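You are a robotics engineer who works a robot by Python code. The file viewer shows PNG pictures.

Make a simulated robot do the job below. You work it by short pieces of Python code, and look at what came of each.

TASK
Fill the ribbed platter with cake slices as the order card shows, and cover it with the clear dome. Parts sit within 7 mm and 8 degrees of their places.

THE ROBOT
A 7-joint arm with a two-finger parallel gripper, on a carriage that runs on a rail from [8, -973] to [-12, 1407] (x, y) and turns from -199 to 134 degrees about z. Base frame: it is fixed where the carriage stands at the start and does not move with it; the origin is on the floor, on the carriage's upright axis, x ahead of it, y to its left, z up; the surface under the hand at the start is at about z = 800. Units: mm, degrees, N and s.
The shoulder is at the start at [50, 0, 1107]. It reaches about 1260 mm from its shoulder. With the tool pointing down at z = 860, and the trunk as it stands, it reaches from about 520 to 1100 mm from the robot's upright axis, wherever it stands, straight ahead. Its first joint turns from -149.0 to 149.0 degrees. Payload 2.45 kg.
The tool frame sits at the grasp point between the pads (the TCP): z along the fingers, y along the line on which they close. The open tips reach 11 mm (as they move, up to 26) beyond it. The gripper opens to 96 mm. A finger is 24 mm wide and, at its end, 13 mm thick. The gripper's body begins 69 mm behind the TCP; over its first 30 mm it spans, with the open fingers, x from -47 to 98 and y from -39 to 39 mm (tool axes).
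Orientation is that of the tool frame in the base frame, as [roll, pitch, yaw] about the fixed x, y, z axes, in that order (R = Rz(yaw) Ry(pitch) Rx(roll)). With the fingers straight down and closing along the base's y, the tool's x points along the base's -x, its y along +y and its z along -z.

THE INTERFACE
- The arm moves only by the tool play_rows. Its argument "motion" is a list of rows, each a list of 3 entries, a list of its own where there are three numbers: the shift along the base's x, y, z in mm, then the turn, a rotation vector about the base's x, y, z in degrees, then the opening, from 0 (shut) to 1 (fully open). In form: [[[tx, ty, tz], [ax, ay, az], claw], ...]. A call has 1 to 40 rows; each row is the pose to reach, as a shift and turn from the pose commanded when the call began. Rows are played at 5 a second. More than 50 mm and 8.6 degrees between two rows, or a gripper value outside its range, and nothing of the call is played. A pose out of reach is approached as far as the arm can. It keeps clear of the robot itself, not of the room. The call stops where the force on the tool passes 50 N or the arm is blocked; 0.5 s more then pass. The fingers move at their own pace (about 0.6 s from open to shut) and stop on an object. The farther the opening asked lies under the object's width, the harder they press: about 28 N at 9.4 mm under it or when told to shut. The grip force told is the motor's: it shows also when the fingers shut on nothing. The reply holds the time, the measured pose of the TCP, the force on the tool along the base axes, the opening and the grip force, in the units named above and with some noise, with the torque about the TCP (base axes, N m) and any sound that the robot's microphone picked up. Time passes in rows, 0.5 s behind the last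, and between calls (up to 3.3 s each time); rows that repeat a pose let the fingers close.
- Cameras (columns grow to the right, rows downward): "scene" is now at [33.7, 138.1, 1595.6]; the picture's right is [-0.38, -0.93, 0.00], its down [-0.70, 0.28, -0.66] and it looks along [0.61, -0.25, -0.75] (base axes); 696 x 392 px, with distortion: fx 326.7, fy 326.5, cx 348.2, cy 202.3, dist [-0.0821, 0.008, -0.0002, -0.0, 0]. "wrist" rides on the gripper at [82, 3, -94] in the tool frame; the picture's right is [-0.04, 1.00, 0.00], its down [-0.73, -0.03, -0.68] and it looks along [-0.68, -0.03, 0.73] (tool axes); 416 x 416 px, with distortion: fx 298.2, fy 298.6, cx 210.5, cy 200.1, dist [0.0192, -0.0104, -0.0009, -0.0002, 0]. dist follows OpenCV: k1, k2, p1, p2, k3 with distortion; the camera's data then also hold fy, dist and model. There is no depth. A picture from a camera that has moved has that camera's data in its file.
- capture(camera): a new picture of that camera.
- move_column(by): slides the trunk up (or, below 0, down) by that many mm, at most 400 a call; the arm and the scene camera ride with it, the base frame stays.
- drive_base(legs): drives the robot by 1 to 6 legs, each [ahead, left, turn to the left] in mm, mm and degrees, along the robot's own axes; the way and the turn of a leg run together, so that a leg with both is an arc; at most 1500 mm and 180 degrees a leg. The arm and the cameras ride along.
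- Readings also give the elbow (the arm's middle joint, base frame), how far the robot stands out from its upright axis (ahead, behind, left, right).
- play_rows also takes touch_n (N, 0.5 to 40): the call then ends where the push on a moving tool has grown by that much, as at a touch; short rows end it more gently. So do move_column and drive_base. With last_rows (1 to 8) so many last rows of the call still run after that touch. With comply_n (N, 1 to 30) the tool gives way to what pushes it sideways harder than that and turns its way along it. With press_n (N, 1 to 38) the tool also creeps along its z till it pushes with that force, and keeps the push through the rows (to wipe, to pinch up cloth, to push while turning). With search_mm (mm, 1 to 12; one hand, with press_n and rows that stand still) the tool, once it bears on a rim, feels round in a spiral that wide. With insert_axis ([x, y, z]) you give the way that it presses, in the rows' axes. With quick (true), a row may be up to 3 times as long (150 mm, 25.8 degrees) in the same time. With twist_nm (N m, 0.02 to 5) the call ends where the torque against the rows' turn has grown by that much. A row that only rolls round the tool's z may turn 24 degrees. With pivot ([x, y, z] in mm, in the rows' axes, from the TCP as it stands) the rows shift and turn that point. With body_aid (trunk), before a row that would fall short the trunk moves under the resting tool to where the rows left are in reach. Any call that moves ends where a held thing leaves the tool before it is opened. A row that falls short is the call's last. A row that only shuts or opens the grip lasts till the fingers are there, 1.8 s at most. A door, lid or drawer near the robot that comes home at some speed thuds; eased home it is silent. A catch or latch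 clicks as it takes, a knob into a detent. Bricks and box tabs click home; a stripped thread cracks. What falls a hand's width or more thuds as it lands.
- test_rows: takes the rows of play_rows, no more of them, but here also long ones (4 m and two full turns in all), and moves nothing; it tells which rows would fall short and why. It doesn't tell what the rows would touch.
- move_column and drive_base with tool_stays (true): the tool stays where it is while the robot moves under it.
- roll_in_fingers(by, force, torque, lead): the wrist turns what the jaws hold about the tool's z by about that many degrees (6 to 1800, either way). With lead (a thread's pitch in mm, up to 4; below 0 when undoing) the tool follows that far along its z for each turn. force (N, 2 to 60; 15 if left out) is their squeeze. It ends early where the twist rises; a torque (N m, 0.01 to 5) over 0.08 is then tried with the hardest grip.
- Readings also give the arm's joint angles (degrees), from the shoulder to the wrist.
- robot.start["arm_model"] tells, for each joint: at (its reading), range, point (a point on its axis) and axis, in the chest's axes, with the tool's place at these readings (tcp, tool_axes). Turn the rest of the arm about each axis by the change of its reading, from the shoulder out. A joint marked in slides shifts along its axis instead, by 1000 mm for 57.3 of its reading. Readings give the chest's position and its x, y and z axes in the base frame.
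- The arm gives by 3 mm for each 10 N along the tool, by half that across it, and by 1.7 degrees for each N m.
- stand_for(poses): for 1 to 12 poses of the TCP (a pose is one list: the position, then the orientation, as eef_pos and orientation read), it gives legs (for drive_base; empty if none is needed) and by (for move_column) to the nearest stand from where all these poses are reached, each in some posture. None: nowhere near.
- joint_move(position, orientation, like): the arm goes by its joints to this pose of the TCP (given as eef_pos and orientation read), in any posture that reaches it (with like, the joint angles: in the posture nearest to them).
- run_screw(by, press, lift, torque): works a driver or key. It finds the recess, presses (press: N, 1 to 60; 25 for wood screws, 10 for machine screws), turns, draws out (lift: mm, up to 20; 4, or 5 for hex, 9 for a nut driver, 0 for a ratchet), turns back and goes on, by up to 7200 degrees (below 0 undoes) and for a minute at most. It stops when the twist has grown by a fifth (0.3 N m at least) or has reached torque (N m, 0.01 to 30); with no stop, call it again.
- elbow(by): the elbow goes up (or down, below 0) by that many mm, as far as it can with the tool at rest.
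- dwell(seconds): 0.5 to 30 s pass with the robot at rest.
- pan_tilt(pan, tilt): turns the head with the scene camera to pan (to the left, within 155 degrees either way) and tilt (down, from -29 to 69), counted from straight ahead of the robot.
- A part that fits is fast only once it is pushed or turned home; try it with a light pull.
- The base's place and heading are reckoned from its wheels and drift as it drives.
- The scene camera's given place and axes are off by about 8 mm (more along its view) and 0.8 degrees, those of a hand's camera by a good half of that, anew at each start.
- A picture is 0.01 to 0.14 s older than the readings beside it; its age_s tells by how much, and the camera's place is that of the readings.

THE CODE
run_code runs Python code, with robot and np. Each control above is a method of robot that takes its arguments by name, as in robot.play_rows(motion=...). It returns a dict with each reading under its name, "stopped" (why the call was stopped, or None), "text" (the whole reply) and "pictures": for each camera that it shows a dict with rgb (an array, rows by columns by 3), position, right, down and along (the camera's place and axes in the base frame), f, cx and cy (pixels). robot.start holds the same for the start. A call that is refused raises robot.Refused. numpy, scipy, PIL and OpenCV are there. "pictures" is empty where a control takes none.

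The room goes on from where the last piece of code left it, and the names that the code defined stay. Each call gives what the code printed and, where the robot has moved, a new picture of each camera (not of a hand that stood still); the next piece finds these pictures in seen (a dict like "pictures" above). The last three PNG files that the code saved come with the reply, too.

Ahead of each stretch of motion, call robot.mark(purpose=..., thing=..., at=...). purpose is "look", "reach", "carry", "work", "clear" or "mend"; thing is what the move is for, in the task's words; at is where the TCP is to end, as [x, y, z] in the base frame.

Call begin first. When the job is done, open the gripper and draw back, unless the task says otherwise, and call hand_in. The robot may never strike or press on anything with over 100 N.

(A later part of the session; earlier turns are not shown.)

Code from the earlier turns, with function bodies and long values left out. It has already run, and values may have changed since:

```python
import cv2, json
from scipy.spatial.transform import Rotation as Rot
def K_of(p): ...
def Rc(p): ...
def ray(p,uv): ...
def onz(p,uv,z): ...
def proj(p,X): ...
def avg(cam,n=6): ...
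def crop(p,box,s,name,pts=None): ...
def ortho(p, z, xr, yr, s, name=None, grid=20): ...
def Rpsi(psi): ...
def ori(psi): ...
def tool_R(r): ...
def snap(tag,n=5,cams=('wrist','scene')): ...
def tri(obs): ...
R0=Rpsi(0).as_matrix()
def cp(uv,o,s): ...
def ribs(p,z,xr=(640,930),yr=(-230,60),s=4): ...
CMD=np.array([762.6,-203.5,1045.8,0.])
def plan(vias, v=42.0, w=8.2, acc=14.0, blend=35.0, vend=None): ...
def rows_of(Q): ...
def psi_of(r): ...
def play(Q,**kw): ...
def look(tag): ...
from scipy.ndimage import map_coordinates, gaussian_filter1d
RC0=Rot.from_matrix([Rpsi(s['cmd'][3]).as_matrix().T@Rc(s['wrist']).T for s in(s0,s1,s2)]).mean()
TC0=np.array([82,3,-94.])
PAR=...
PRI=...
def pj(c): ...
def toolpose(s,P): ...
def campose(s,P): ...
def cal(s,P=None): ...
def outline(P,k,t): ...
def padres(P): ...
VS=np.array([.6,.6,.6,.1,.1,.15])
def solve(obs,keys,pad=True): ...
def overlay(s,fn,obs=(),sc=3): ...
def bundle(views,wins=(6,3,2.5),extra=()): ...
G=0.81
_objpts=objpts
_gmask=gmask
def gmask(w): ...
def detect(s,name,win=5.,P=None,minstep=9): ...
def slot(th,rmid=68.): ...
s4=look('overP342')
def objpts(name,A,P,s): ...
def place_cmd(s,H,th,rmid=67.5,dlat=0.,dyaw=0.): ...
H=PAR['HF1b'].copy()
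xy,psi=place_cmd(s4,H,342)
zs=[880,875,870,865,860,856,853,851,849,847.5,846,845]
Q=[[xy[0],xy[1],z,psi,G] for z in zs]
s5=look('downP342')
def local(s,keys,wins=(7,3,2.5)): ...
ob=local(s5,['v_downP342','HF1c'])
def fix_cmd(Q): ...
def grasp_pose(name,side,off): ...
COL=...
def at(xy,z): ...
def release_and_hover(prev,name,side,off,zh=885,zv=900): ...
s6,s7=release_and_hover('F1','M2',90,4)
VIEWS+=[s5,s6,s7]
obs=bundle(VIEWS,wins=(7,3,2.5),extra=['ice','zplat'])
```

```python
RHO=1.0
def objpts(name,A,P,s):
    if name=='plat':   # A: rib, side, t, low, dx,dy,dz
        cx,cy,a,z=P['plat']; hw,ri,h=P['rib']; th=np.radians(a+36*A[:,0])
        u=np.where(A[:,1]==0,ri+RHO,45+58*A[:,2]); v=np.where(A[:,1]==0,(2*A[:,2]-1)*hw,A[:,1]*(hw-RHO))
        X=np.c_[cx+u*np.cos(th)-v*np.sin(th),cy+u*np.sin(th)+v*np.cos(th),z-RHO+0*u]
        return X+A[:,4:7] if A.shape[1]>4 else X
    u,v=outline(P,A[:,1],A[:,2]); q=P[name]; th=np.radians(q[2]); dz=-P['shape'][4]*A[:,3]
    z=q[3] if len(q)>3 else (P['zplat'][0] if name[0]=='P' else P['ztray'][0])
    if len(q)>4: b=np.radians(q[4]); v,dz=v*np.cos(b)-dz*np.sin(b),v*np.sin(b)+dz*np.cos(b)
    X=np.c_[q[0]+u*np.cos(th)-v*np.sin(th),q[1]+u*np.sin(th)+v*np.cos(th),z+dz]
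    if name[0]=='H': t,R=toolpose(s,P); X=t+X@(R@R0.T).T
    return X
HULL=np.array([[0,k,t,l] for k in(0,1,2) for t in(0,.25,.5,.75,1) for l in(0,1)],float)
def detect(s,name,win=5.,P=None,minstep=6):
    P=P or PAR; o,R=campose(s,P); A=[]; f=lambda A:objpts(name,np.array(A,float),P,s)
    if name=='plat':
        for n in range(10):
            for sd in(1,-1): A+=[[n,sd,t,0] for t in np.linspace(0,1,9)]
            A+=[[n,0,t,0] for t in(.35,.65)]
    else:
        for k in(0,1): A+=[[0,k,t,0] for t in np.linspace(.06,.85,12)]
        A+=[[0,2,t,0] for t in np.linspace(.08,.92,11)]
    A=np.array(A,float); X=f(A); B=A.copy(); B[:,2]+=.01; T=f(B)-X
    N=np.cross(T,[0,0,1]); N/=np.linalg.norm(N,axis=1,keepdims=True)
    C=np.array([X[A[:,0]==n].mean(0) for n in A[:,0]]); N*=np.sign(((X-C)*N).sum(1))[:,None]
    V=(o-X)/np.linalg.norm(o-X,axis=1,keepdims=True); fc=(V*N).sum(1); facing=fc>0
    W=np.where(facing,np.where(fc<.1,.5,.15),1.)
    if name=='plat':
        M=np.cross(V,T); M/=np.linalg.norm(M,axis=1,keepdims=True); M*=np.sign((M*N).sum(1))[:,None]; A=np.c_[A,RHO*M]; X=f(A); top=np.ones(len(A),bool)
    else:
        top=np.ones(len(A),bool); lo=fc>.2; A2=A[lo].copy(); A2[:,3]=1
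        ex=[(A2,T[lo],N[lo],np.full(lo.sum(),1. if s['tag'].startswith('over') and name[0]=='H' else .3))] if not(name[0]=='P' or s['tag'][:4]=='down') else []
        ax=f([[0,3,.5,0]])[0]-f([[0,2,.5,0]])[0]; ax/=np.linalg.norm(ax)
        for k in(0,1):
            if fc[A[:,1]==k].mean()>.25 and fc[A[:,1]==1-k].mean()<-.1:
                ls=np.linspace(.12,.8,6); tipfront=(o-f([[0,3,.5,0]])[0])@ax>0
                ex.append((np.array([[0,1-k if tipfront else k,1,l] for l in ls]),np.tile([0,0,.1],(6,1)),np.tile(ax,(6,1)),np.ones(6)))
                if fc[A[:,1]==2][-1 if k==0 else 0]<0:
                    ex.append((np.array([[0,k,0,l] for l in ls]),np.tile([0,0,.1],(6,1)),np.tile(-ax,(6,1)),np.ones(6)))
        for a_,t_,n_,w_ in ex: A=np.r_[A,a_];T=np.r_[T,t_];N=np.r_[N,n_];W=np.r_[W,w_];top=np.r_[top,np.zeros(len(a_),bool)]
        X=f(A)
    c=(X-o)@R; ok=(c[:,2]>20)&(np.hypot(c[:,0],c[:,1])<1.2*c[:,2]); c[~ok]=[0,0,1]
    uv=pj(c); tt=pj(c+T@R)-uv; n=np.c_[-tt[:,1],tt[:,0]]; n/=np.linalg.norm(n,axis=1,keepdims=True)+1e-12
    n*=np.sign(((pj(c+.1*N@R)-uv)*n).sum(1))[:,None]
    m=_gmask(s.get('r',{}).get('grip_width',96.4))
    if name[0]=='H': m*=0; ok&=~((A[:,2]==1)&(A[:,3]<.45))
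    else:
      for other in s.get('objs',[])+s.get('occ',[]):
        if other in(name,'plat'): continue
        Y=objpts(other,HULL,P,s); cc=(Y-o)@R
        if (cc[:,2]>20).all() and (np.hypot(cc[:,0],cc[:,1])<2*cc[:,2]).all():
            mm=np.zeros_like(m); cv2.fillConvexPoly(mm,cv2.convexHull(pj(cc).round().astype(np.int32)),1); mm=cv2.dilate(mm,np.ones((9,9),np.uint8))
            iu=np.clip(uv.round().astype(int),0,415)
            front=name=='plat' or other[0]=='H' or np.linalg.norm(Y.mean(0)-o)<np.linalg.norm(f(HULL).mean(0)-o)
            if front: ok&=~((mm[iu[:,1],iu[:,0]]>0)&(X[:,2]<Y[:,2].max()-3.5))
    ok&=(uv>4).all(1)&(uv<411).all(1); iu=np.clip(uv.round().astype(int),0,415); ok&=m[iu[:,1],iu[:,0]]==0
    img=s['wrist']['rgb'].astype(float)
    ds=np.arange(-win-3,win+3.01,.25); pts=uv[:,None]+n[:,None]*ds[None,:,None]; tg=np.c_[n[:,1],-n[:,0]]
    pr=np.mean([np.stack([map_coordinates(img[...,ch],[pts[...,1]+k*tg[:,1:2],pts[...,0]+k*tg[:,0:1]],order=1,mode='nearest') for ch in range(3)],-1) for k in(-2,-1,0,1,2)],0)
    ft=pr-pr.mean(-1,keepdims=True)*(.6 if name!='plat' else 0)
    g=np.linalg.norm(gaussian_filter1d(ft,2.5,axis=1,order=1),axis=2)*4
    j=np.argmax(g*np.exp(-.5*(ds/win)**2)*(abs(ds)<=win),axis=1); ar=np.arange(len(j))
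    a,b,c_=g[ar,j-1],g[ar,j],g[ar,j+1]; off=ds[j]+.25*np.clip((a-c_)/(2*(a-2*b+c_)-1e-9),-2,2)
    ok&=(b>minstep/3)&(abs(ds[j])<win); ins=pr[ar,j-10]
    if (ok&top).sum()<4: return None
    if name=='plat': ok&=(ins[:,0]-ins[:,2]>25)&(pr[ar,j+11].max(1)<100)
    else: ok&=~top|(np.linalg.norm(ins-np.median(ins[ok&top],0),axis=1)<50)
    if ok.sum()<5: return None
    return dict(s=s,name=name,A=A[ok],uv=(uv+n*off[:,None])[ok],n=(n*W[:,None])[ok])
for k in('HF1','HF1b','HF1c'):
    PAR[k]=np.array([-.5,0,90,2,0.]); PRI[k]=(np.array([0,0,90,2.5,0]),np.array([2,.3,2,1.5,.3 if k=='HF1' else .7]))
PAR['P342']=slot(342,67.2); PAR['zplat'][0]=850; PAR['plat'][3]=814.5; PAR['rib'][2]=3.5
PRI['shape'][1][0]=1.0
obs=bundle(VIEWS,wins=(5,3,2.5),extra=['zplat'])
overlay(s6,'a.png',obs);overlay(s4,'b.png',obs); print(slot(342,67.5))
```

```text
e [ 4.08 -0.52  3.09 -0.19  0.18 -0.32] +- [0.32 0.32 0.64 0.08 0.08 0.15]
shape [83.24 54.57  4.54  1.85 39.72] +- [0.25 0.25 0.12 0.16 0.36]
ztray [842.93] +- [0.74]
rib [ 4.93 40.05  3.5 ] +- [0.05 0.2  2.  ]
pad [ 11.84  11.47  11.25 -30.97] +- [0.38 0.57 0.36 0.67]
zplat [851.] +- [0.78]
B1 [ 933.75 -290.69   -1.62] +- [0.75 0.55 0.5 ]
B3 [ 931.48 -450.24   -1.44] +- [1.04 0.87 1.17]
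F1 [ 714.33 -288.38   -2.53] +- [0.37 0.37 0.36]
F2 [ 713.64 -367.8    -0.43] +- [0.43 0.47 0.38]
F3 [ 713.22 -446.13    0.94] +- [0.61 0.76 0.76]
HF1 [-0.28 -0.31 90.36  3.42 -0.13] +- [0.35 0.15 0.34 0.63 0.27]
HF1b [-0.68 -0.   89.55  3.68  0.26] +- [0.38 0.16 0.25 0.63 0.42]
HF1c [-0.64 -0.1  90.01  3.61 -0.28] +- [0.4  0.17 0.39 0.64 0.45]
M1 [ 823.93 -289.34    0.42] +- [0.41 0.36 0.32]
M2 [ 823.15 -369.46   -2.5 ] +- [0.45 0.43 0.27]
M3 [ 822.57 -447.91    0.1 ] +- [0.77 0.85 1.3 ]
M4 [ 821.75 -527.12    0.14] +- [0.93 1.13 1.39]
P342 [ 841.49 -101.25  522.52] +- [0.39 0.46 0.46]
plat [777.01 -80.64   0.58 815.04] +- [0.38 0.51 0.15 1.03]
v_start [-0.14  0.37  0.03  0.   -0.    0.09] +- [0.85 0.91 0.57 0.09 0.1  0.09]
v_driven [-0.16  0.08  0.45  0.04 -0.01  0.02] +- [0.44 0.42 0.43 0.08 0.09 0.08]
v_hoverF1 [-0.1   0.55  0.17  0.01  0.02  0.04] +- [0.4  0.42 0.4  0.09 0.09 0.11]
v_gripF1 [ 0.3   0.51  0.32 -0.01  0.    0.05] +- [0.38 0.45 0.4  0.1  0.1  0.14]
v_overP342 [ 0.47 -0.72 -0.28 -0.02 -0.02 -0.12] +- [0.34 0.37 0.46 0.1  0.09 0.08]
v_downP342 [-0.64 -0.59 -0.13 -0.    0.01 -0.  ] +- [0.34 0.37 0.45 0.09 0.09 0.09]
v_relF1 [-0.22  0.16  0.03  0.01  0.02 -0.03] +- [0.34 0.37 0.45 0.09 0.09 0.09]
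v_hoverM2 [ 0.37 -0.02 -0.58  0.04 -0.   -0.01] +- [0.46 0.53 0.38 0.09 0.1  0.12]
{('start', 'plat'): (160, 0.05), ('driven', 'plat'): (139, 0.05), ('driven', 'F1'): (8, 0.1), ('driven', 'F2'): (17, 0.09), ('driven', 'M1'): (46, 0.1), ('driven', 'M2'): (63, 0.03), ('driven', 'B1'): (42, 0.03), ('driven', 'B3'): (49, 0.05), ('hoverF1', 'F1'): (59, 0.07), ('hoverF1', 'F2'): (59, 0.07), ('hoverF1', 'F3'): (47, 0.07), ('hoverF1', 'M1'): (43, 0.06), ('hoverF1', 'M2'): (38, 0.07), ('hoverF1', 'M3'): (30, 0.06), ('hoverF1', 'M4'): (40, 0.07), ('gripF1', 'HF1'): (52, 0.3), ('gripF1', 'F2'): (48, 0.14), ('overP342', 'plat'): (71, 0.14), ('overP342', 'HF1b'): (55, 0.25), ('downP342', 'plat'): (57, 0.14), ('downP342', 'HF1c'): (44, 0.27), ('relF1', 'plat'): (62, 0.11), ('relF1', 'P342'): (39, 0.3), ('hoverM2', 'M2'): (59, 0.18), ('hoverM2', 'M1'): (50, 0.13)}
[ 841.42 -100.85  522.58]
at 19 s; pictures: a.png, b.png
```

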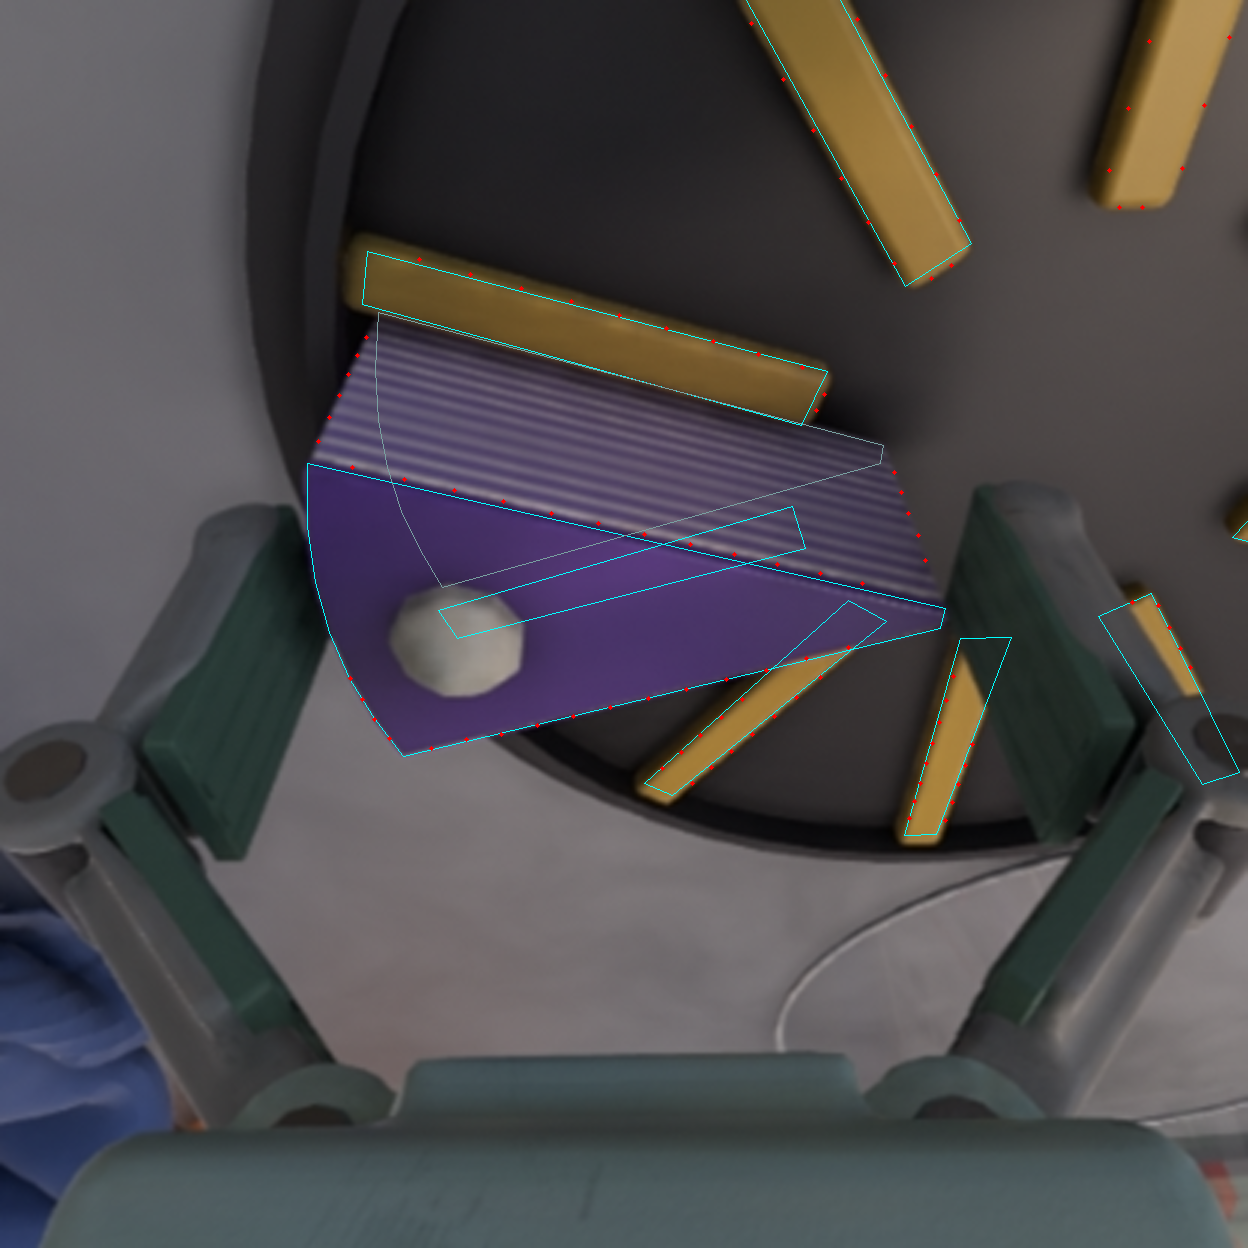

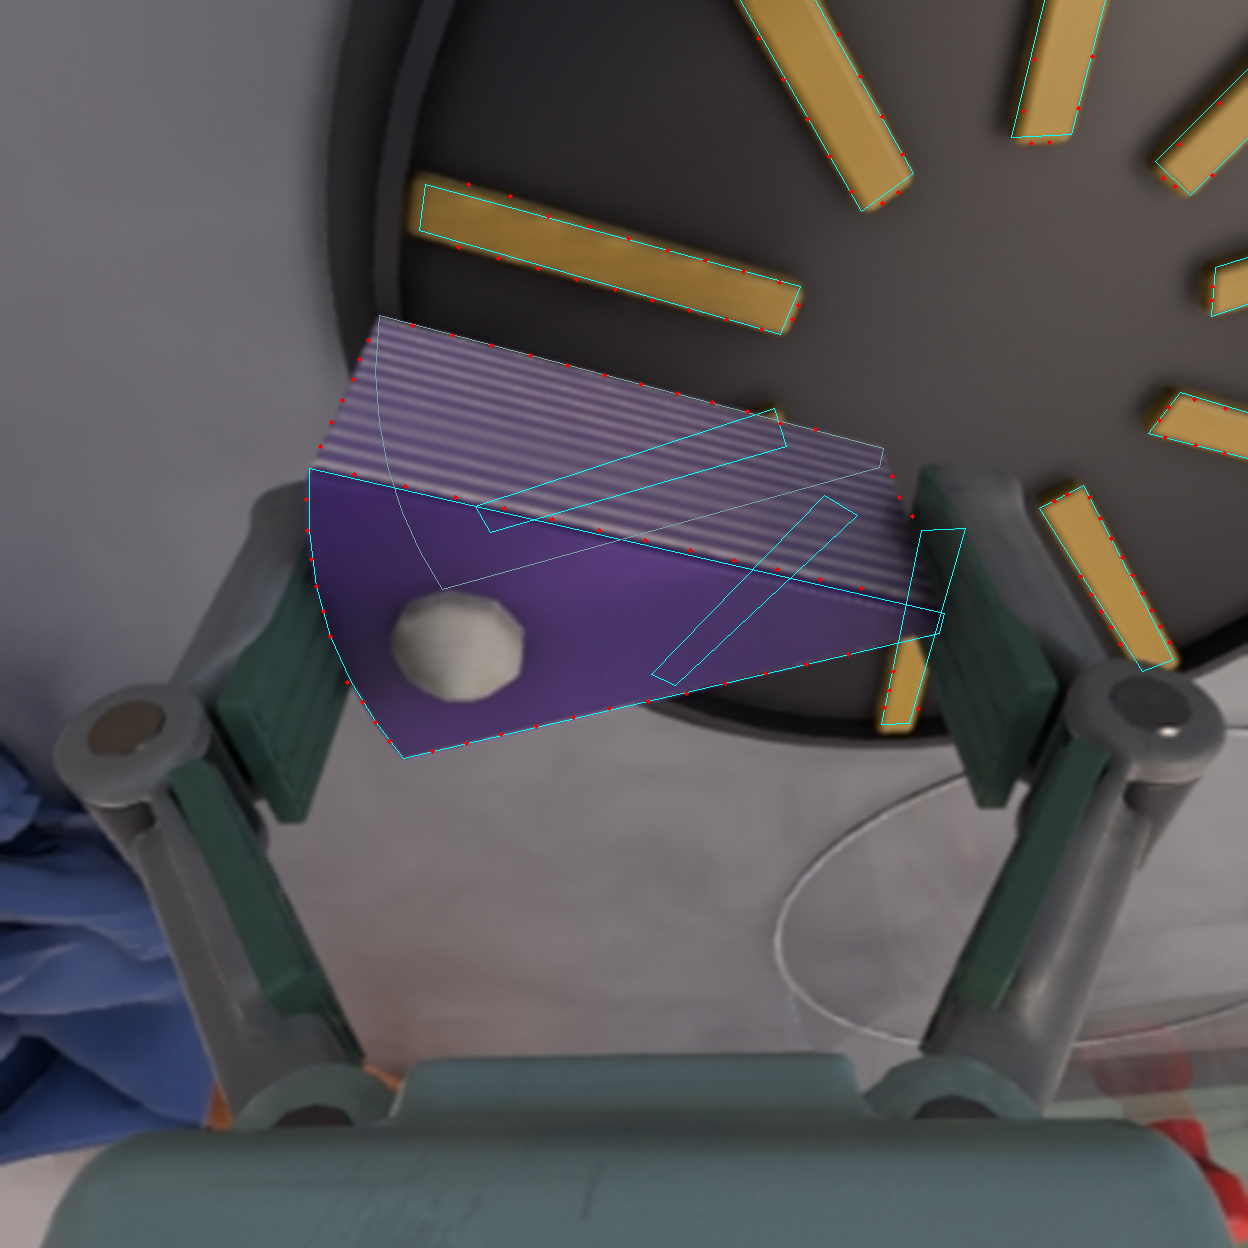

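```python
CUR={}
def local(s,keys,wins=(7,3,2.5),quiet=False):
    for win in wins:
        ob=[o for o in(detect(s,n,win) for n in s['objs']) if o]
        sd,st=solve(ob,keys)
    if not quiet:
        for k in keys: print(' ',k,PAR[k],'+-',sd[k])
        print(' ',st)
    return ob
def grip(name,side,off,zg=839):
    xy,psi=grasp_pose(name,side,off)
    robot.mark(purpose='reach',thing=COL[name]+' cake slice',at=at(xy,zg))
    Q=plan([[*xy,866,psi,1],[*xy,zg,psi,1]],blend=8.,acc=10.)
    r=play(np.r_[Q,[[*xy,zg,psi,G]]])
    s=look('grip'+name); h='H'+name; s['objs']=[h]
    PAR[h]=np.array([off,0,-side,PAR['ztray'][0]-zg,0.]); PRI[h]=(PAR[h].copy(),np.array([2,.3,2,.7,.3]))
    ob=local(s,[h]); CUR.update(name=name,side=side,off=off,zg=zg,sg=s)
    assert r['stopped'] is None and 82.5<r['grip_width']<86 and abs(PAR[h][0]-off)<2.5,'check grip'
    return s,ob
def placed(): return [k for k in PAR if k[0]=='P']
def carry(th,rmid=68.,zo=897):
    name=CUR['name']; h='H'+name; xy,psi=place_cmd(None,PAR[h],th,rmid); dz=CUR['zg']-839
    robot.mark(purpose='carry',thing=COL[name]+' cake slice',at=at(xy,847+dz))
    Q=plan([[CMD[0],CMD[1],920+dz,CMD[3],G],[*xy,918+dz,psi,G],[*xy,zo+dz,psi,G]],blend=[(32,30),(18,18)])
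    t=robot.test_rows(motion=rows_of(Q))['text']; assert t.startswith('every'),t
    r=play(Q); s=look('over%d'%th); hb=h+'b'
    PAR[hb]=PAR[h].copy(); PRI[hb]=(PAR[h].copy(),np.array([1,.3,1,.5,2]))
    s['objs']=['plat',hb]; s['occ']=placed(); PRI['v_'+s['tag']]=(np.zeros(6),VS*[1.5,1.5,1,1,1,1.5])
    ob=local(s,['v_'+s['tag'],hb]); CUR.update(th=th,rmid=rmid,so=s)
    return s,ob
s8,ob=grip('M2',90,4); overlay(s8,'a.png',ob)
s9,ob=carry(18); overlay(s9,'b.png',ob)
```

```text
6 rows t 21.4 cmd [ 822.97 -373.45  839.     87.5 ] eef [823.1, -374.3, 838.3] [179.9, 0.1, -92.3] F [0.4, 0.0, 0.6] M [0.01, -0.04, -0.03] w 83.8 15.3
   ["joints allow a turn about the tool's z of: [270.0, -70.0]"]
  HM2 [  4.61   0.23 -90.26   4.06  -0.03] +- [0.24 0.1  0.29 0.2  0.27]
  {('gripM2', 'HM2'): (51, 0.22)}
24 rows t 26.6 cmd [839.76 -54.69 897.   -71.16] eef [839.8, -54.4, 896.5] [180.0, 0.2, 109.2] F [0.1, 0.3, -0.4] M [-0.04, 0.03, 0.01] w 83.8 15.6
   ["joints allow a turn about the tool's z of: [90.0, -250.0]"]
  v_over18 [-0.    1.69 -0.07  0.02 -0.02  0.39] +- [0.18 0.28 0.42 0.1  0.09 0.06]
  HM2b [  3.97  -0.01 -90.14   4.44  -0.24] +- [0.26 0.09 0.19 0.16 0.46]
  {('over18', 'plat'): (79, 0.14), ('over18', 'HM2b'): (53, 0.18)}
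at 27 s; pictures: scene, wrist, a.png, b.png
```

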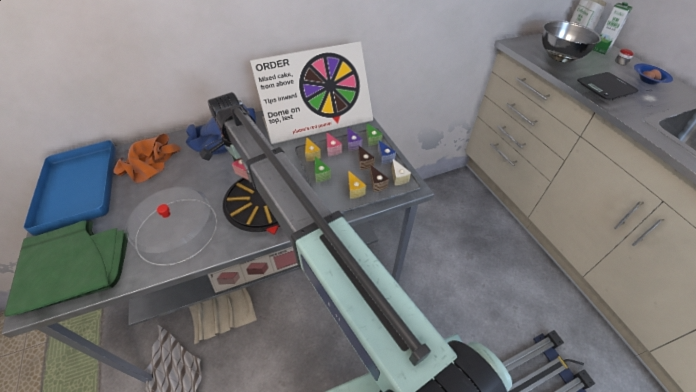

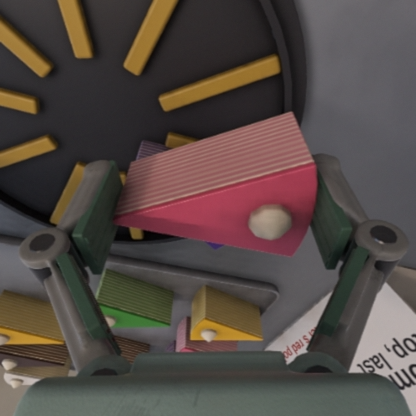

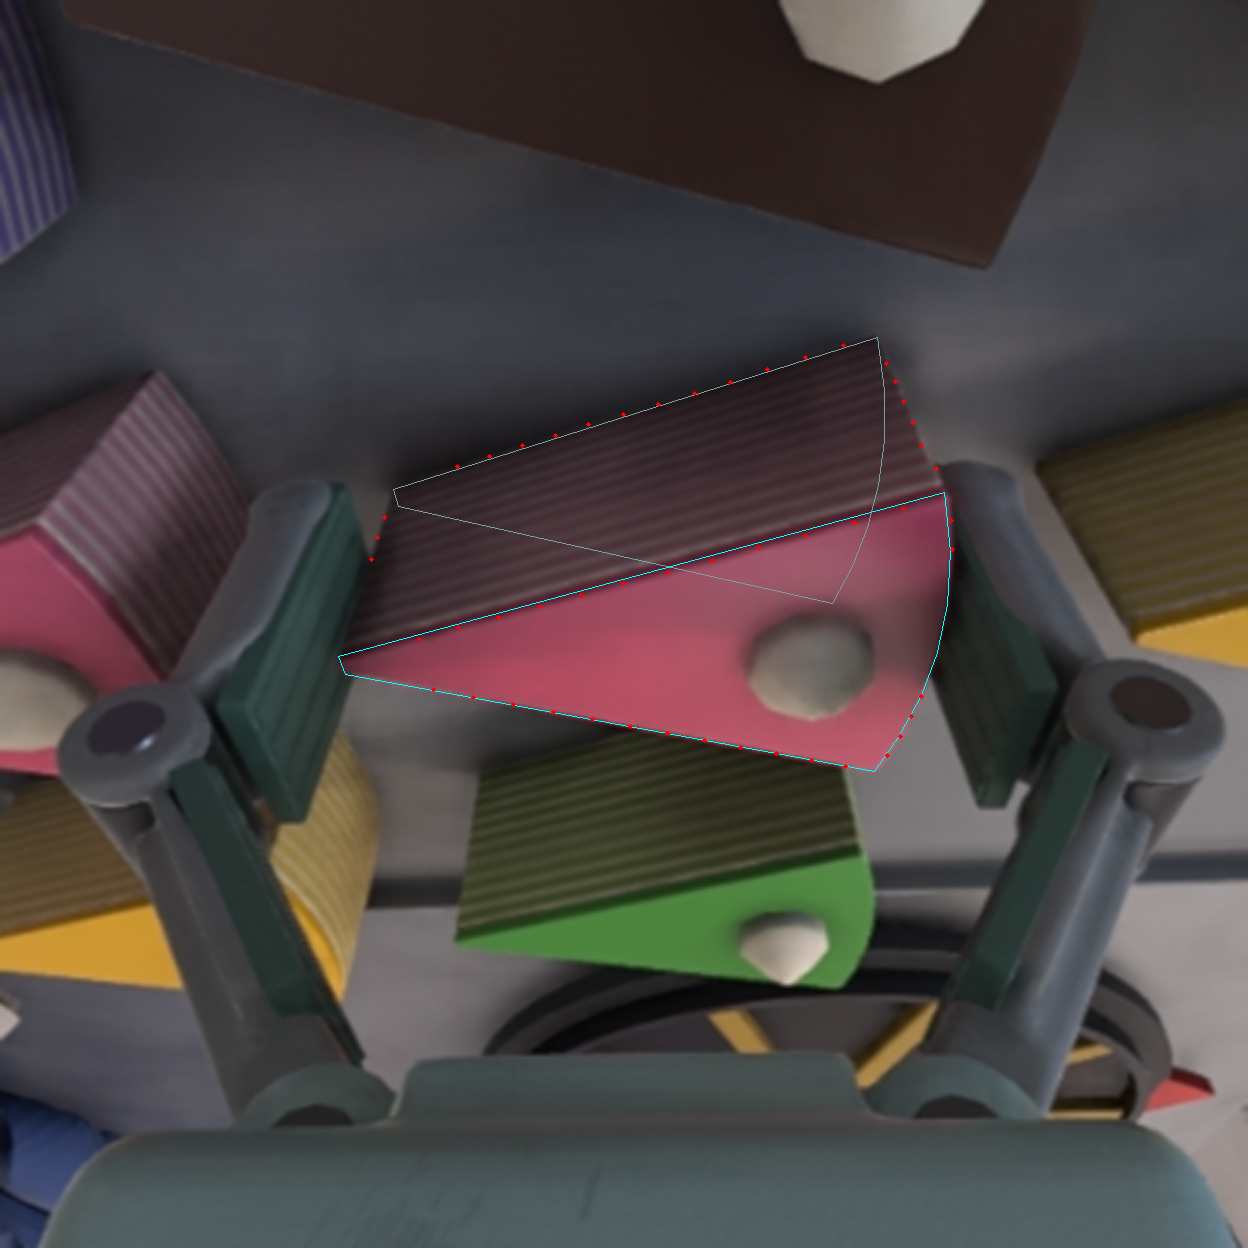

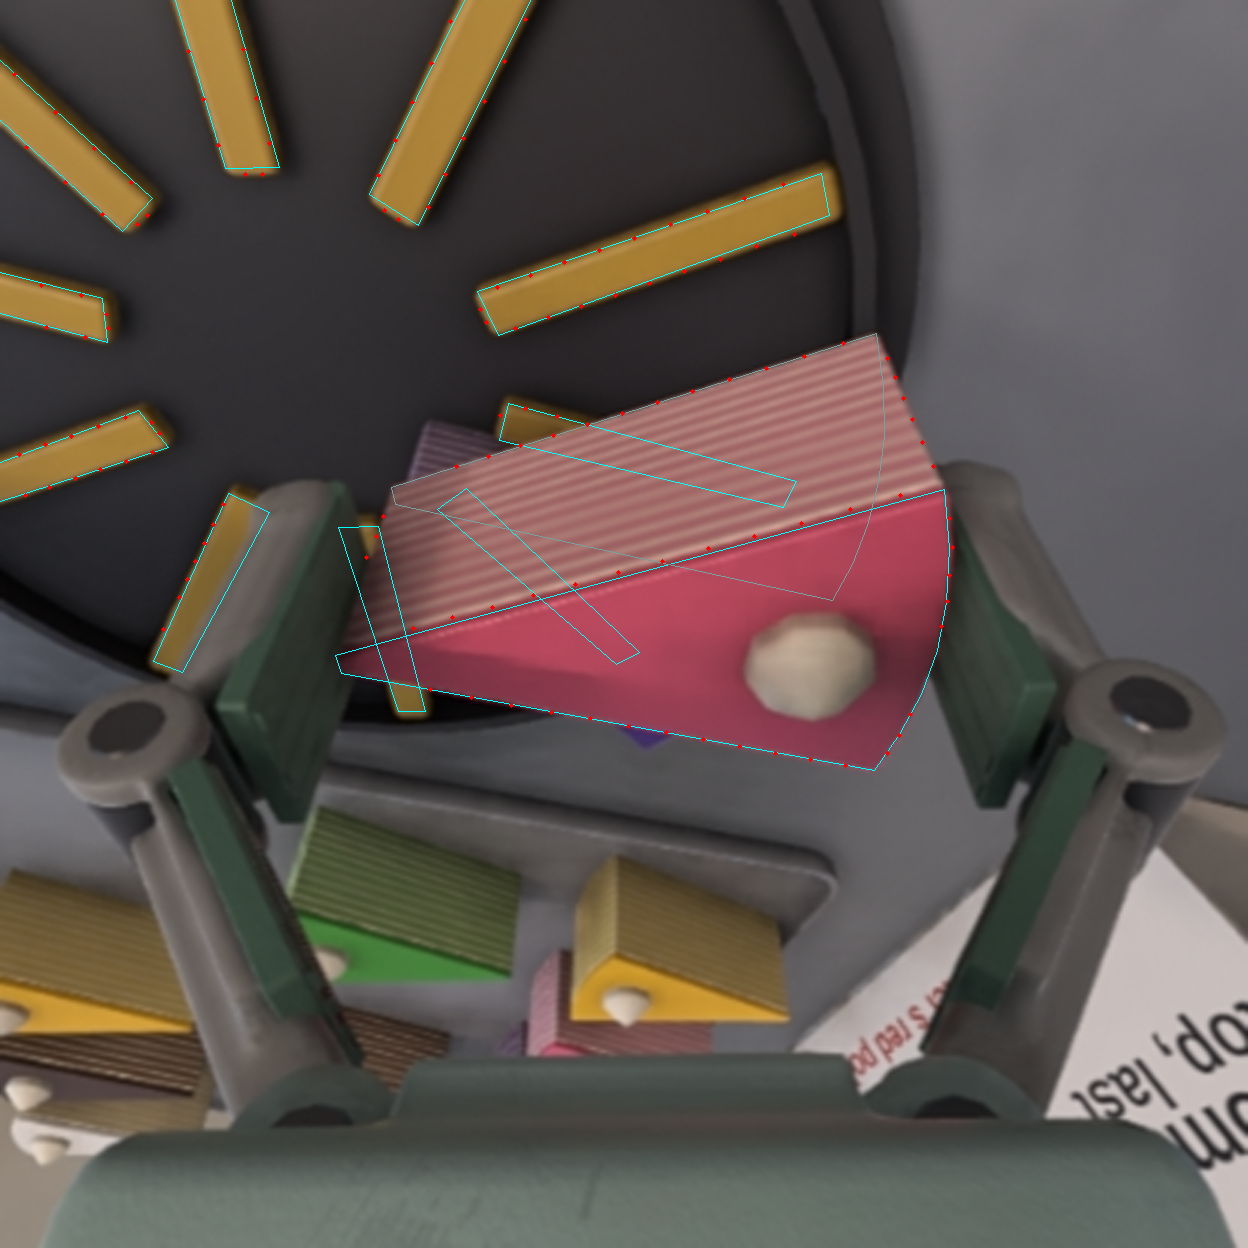

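```python
import io,contextlib,time
def rebundle(show=('e','shape','ztray','zplat','plat')):
    t=time.time()
    with contextlib.redirect_stdout(io.StringIO()): o=bundle(VIEWS,wins=(2.5,),extra=['zplat'])
    print({k:PAR[k] for k in show},round(time.time()-t)); return o
s8['objs']=['HM2','M1']; VIEWS+=[s8,s9]; rebundle(); print(PAR['v_over18'],PAR['HM2b'],PAR['v_overP342'])
def lower(dlat=0,dyaw=0):
    name,th=CUR['name'],CUR['th']; H=PAR['H'+name+'b']; xy,psi=place_cmd(CUR['so'],H,th,CUR['rmid'],dlat,dyaw); dz=CUR['zg']-839
    print('correction',xy-CMD[:2],psi-CMD[3]); assert np.linalg.norm(xy-CMD[:2])<4 and abs(psi-CMD[3])<2.5 and abs(H[4])<2.5
    robot.mark(purpose='carry',thing=COL[name]+' cake slice',at=at(xy,847+dz))
    n=int(np.ceil((CMD[2]-857-dz)/5)); zs=list(np.linspace(CMD[2],857+dz,n+1)[1:])+[z+dz for z in(853.5,851,849,847.5,846,845)]
    Q=[[*xy,z,psi,G] for z in zs]
    with contextlib.redirect_stdout(io.StringIO()) as f: r=play(Q,touch_n=3)
    print('\n'.join(f.getvalue().split('\n')[-3:])); fix_cmd(Q)
    s=look('down%d'%th); hc='H'+name+'c'; PAR[hc]=H.copy(); PRI[hc]=(H.copy(),np.array([1,.3,1,.5,2]))
    s['objs']=['plat',hc]; s['occ']=placed(); PRI['v_'+s['tag']]=(np.zeros(6),VS*[1.5,1.5,3,1,1,1.5])
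    ob=local(s,['v_'+s['tag'],hc])
    X=objpts(hc,np.array([[0,3,.5,0],[0,2,.5,0]]),PAR,s); d=X[0]-X[1]; q=np.r_[X.mean(0)[:2],np.degrees(np.arctan2(d[1],d[0]))]
    CUR['q']=q; CUR['ztop']=X[:,2].mean(); e=q-slot(th,CUR['rmid']); e[2]=(e[2]+180)%360-180
    print('slice off its place',e,'top z',CUR['ztop'])
    return s,ob
s10,ob=lower(); overlay(s10,'a.png',ob)
```

```text
{'e': array([ 4.09, -0.45,  3.33, -0.19,  0.18, -0.28]), 'shape': array([83.21, 54.47,  4.54,  1.82, 40.02]), 'ztray': array([842.85]), 'zplat': array([850.94]), 'plat': array([777.16, -81.08,   0.49, 815.56])} 4
[ 0.02  0.76  0.03  0.   -0.02  0.36] [  3.97   0.04 -90.21   4.22  -0.09] [ 0.43 -0.77 -0.3  -0.02 -0.01 -0.16]
correction [ 0.56 -1.84] -0.49309380391449054
14 rows t 30.2 cmd [840.6 -56.3 846.  -71.2] eef [840.6, -56.3, 846.0] [180.0, 0.2, 108.8] F [0.8, 0.1, -0.9] M [0.0, -0.05, -0.02] w 83.8 15.1
   ["joints allow a turn about the tool's z of: [90.0, -250.0]", "stopped in row 14: the force on the tool changed by as much as was asked; the commanded pose now lies on the row's line, as far along as the tool got"]

  v_down18 [-0.01  0.33  0.35 -0.01  0.02  0.29] +- [0.18 0.37 0.57 0.09 0.1  0.09]
  HM2c [  3.92   0.14 -90.23   4.18   0.37] +- [0.31 0.1  0.3  0.19 0.56]
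  {('down18', 'plat'): (45, 0.17), ('down18', 'HM2c'): (42, 0.21)}
slice off its place [ 0.05 -0.35 -0.09] top z 850.5391942109442
at 30 s; pictures: scene, wrist, a.png
```

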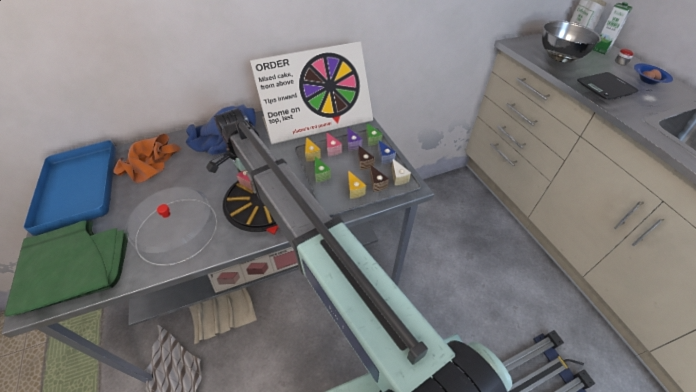

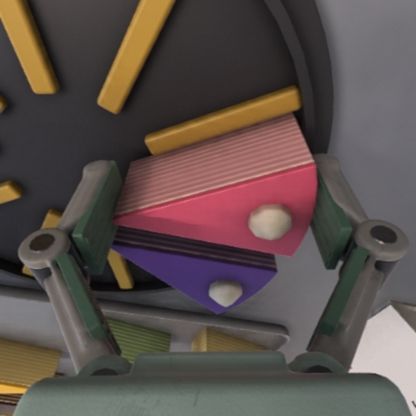

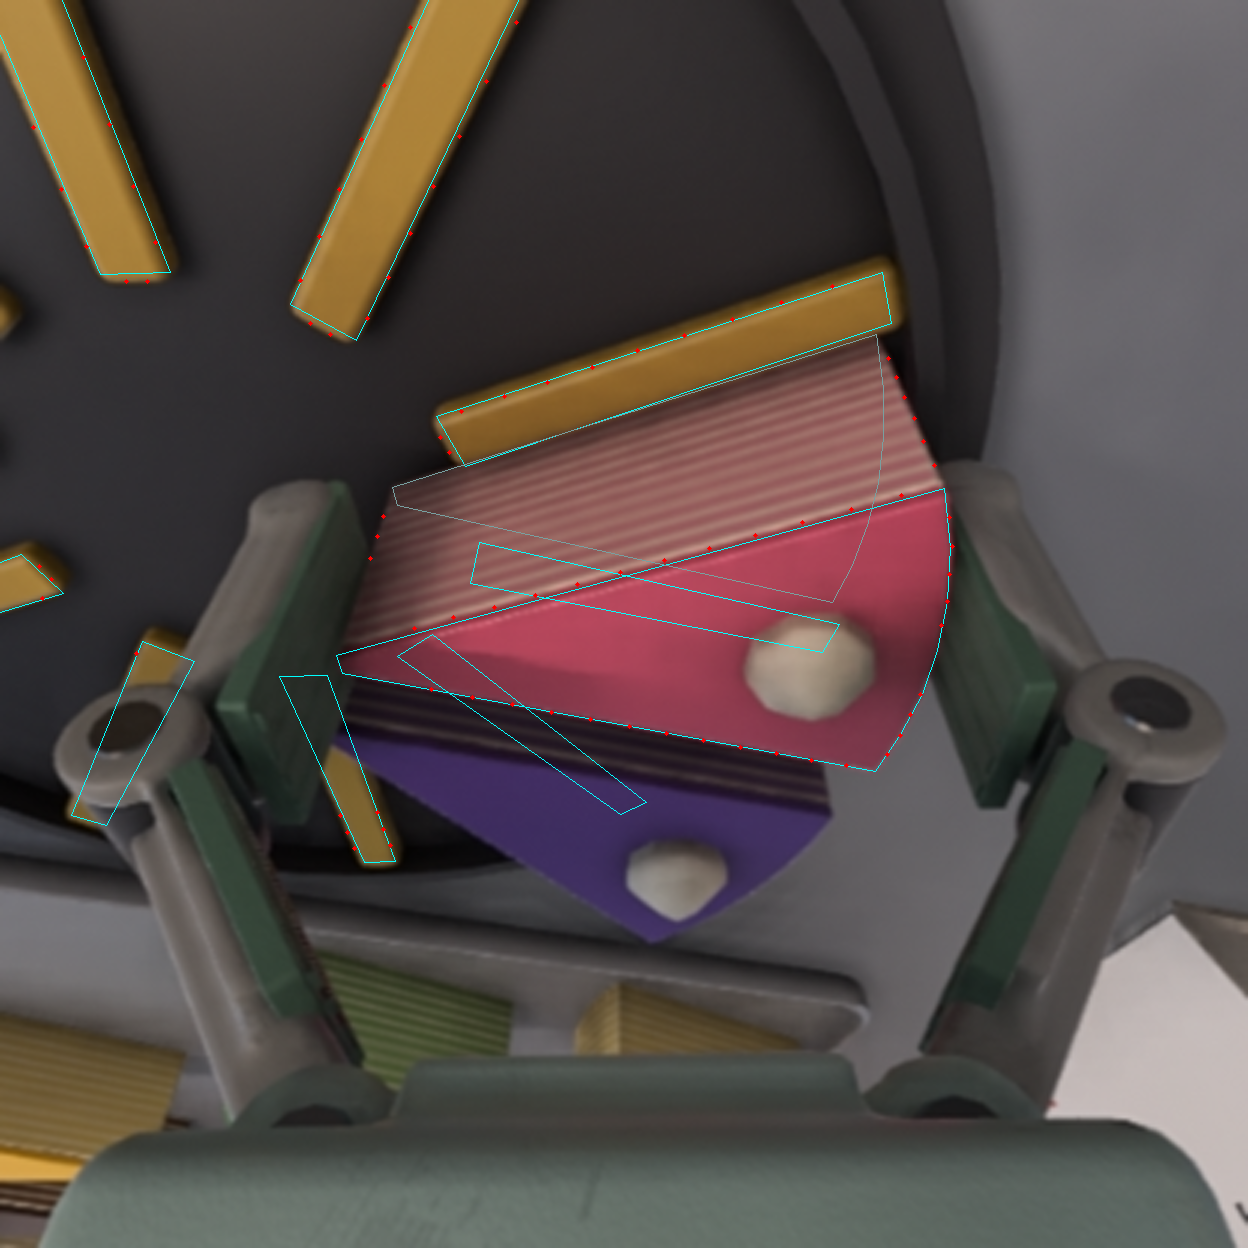

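```python
def release():
    name,th=CUR['name'],CUR['th']; assert CUR['ztop']<852.8,'not seated'
    robot.mark(purpose='clear',thing=COL[name]+' cake slice',at=at(CMD,round(CMD[2],1)))
    r=play([[*CMD,1]]); s=look('rel%d'%th); k='P%d'%th; PAR[k]=CUR['q'].copy()
    s['objs']=['plat',k]; s['occ']=placed(); vk='v_'+s['tag']; PRI[vk]=(np.zeros(6),VS*[1.5,1.5,3,1,1,1.5])
    ob=local(s,[vk,k],wins=(4,2.5))
    dz=np.clip(.6*PAR[vk][2]+.3*(r['eef_pos'][2]-CMD[2]),-1.5,1.5); CMD[2]+=dz   # book-keeping only
    assert r['grip_width']>93
    return s
def fetch(name,side,off,zg=839,zv=900):
    xy,psi=grasp_pose(name,side,off)
    robot.mark(purpose='reach',thing=COL[name]+' cake slice',at=at(xy,zg))
    Q=plan([[CMD[0],CMD[1],zv,CMD[3],1],[*xy,zv,psi,1],[*xy,zg,psi,1]],blend=[(22,30),(25,25)],acc=9.)
    Q=np.r_[Q,[[*xy,zg,psi,G]]]
    t=robot.test_rows(motion=rows_of(Q))['text']; assert t.startswith('every'),t
    r=play(Q)
    s=look('grip'+name); h='H'+name; s['objs']=[h]
    PAR[h]=np.array([off,0,-side,PAR['ztray'][0]-zg,0.]); PRI[h]=(PAR[h].copy(),np.array([2,.3,2,1.,.3]))
    ob=local(s,[h]); CUR.update(name=name,side=side,off=off,zg=zg,sg=s)
    assert r['stopped'] is None and 82.5<r['grip_width']<86 and abs(PAR[h][0]-off)<2.5,'check grip'
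    return s,ob
VIEWS.append(release())
print(plan([[CMD[0],CMD[1],900,CMD[3],1],[713,-364,900,-90,1],[713,-364,839,-90,1]],blend=[(22,30),(25,25)],acc=9.))
s,ob=fetch('F2',-90,4); overlay(s,'a.png',ob,2)
s,ob=carry(306); overlay(s,'b.png',ob,2); VIEWS.append(s)
s,ob=lower(); overlay(s,'c.png',ob,2)
```

```text
1 rows t 30.9 cmd [840.32 -56.52 846.   -71.65] eef [840.6, -56.2, 846.0] [180.0, 0.2, 108.8] F [0.1, 0.8, -0.8] M [-0.01, -0.03, 0.02] w 96.0 0.0
   ['mean force: [0.17, 0.11, 0.02]', "joints allow a turn about the tool's z of: [90.0, -250.0]"]
  v_rel18 [ 0.05  0.59  0.8  -0.   -0.    0.27] +- [0.11 0.18 0.18 0.09 0.09 0.08]
  P18 [ 841.89  -59.81 -161.71] +- [0.19 0.19 0.33]
  {('rel18', 'plat'): (47, 0.18), ('rel18', 'P18'): (42, 0.23)}
[[ 840.32  -56.52  851.27  -71.65    1.  ]
 [ 840.32  -56.52  864.77  -71.65    1.  ]
 [ 839.73  -57.94  886.82  -71.74    1.  ]
 [ 829.77  -81.99  899.96  -73.17    1.  ]
 [ 814.75 -118.27  900.    -75.34    1.  ]
 [ 798.93 -156.48  900.    -77.62    1.  ]
 [ 783.11 -194.69  900.    -79.9     1.  ]
 [ 767.28 -232.91  900.    -82.18    1.  ]
 [ 751.46 -271.12  900.    -84.46    1.  ]
 [ 735.64 -309.33  900.    -86.74    1.  ]
 [ 720.62 -345.6   899.71  -88.9     1.  ]
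 [ 713.09 -363.79  879.51  -89.99    1.  ]
 [ 713.   -364.    857.29  -90.      1.  ]
 [ 713.   -364.    843.79  -90.      1.  ]
 [ 713.   -364.    839.    -90.      1.  ]]
16 rows t 35.0 cmd [ 713.65 -363.74  839.    -90.47] eef [713.4, -363.4, 838.8] [179.8, 0.0, 89.7] F [-0.1, 0.0, 1.1] M [-0.06, 0.02, 0.02] w 83.8 15.6
   ["joints allow a turn about the tool's z of: [90.0, -250.0]"]
  HF2 [ 5.59 -0.21 89.72  3.53 -0.13] +- [0.24 0.11 0.28 0.19 0.26]
  {('gripF2', 'HF2'): (51, 0.14)}
21 rows t 39.9 cmd [ 812.99 -138.93  897.     36.77] eef [813.1, -138.7, 896.2] [179.9, -0.1, -143.2] F [-0.5, 0.0, -1.4] M [0.03, 0.02, 0.02] w 83.8 15.2
   ["joints allow a turn about the tool's z of: [200.0, -140.0]"]
  v_over306 [-0.09  0.99  0.15 -0.01 -0.02 -0.09] +- [0.17 0.27 0.42 0.09 0.1  0.05]
  HF2b [ 5.3  -0.03 89.61  3.45 -0.49] +- [0.27 0.1  0.19 0.16 0.47]
  {('over306', 'plat'): (73, 0.11), ('over306', 'HF2b'): (50, 0.18)}
correction [ 0.44 -0.96] 0.19492290811665924
14 rows t 43.3 cmd [ 813.6 -139.   847.7   36.9] eef [813.6, -139.0, 847.7] [179.9, 0.0, -143.1] F [0.2, 0.0, 0.2] M [0.05, 0.03, -0.02] w 83.8 15.3
   ["joints allow a turn about the tool's z of: [200.0, -140.0]", "stopped in row 14: the force on the tool changed by as much as was asked; the commanded pose now lies on the row's line, as far along as the tool got"]

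  v_down306 [-0.08  0.69 -0.31  0.01  0.01 -0.08] +- [0.13 0.36 0.56 0.1  0.1  0.09]
  HF2c [ 5.47 -0.13 89.59  3.55 -0.47] +- [0.3  0.11 0.3  0.18 0.57]
  {('down306', 'plat'): (40, 0.2), ('down306', 'HF2c'): (39, 0.23)}
slice off its place [ 0.2  -0.26 -0.02] top z 850.9477383352116
at 43 s; pictures: scene, wrist, a.png, b.png, c.png
```

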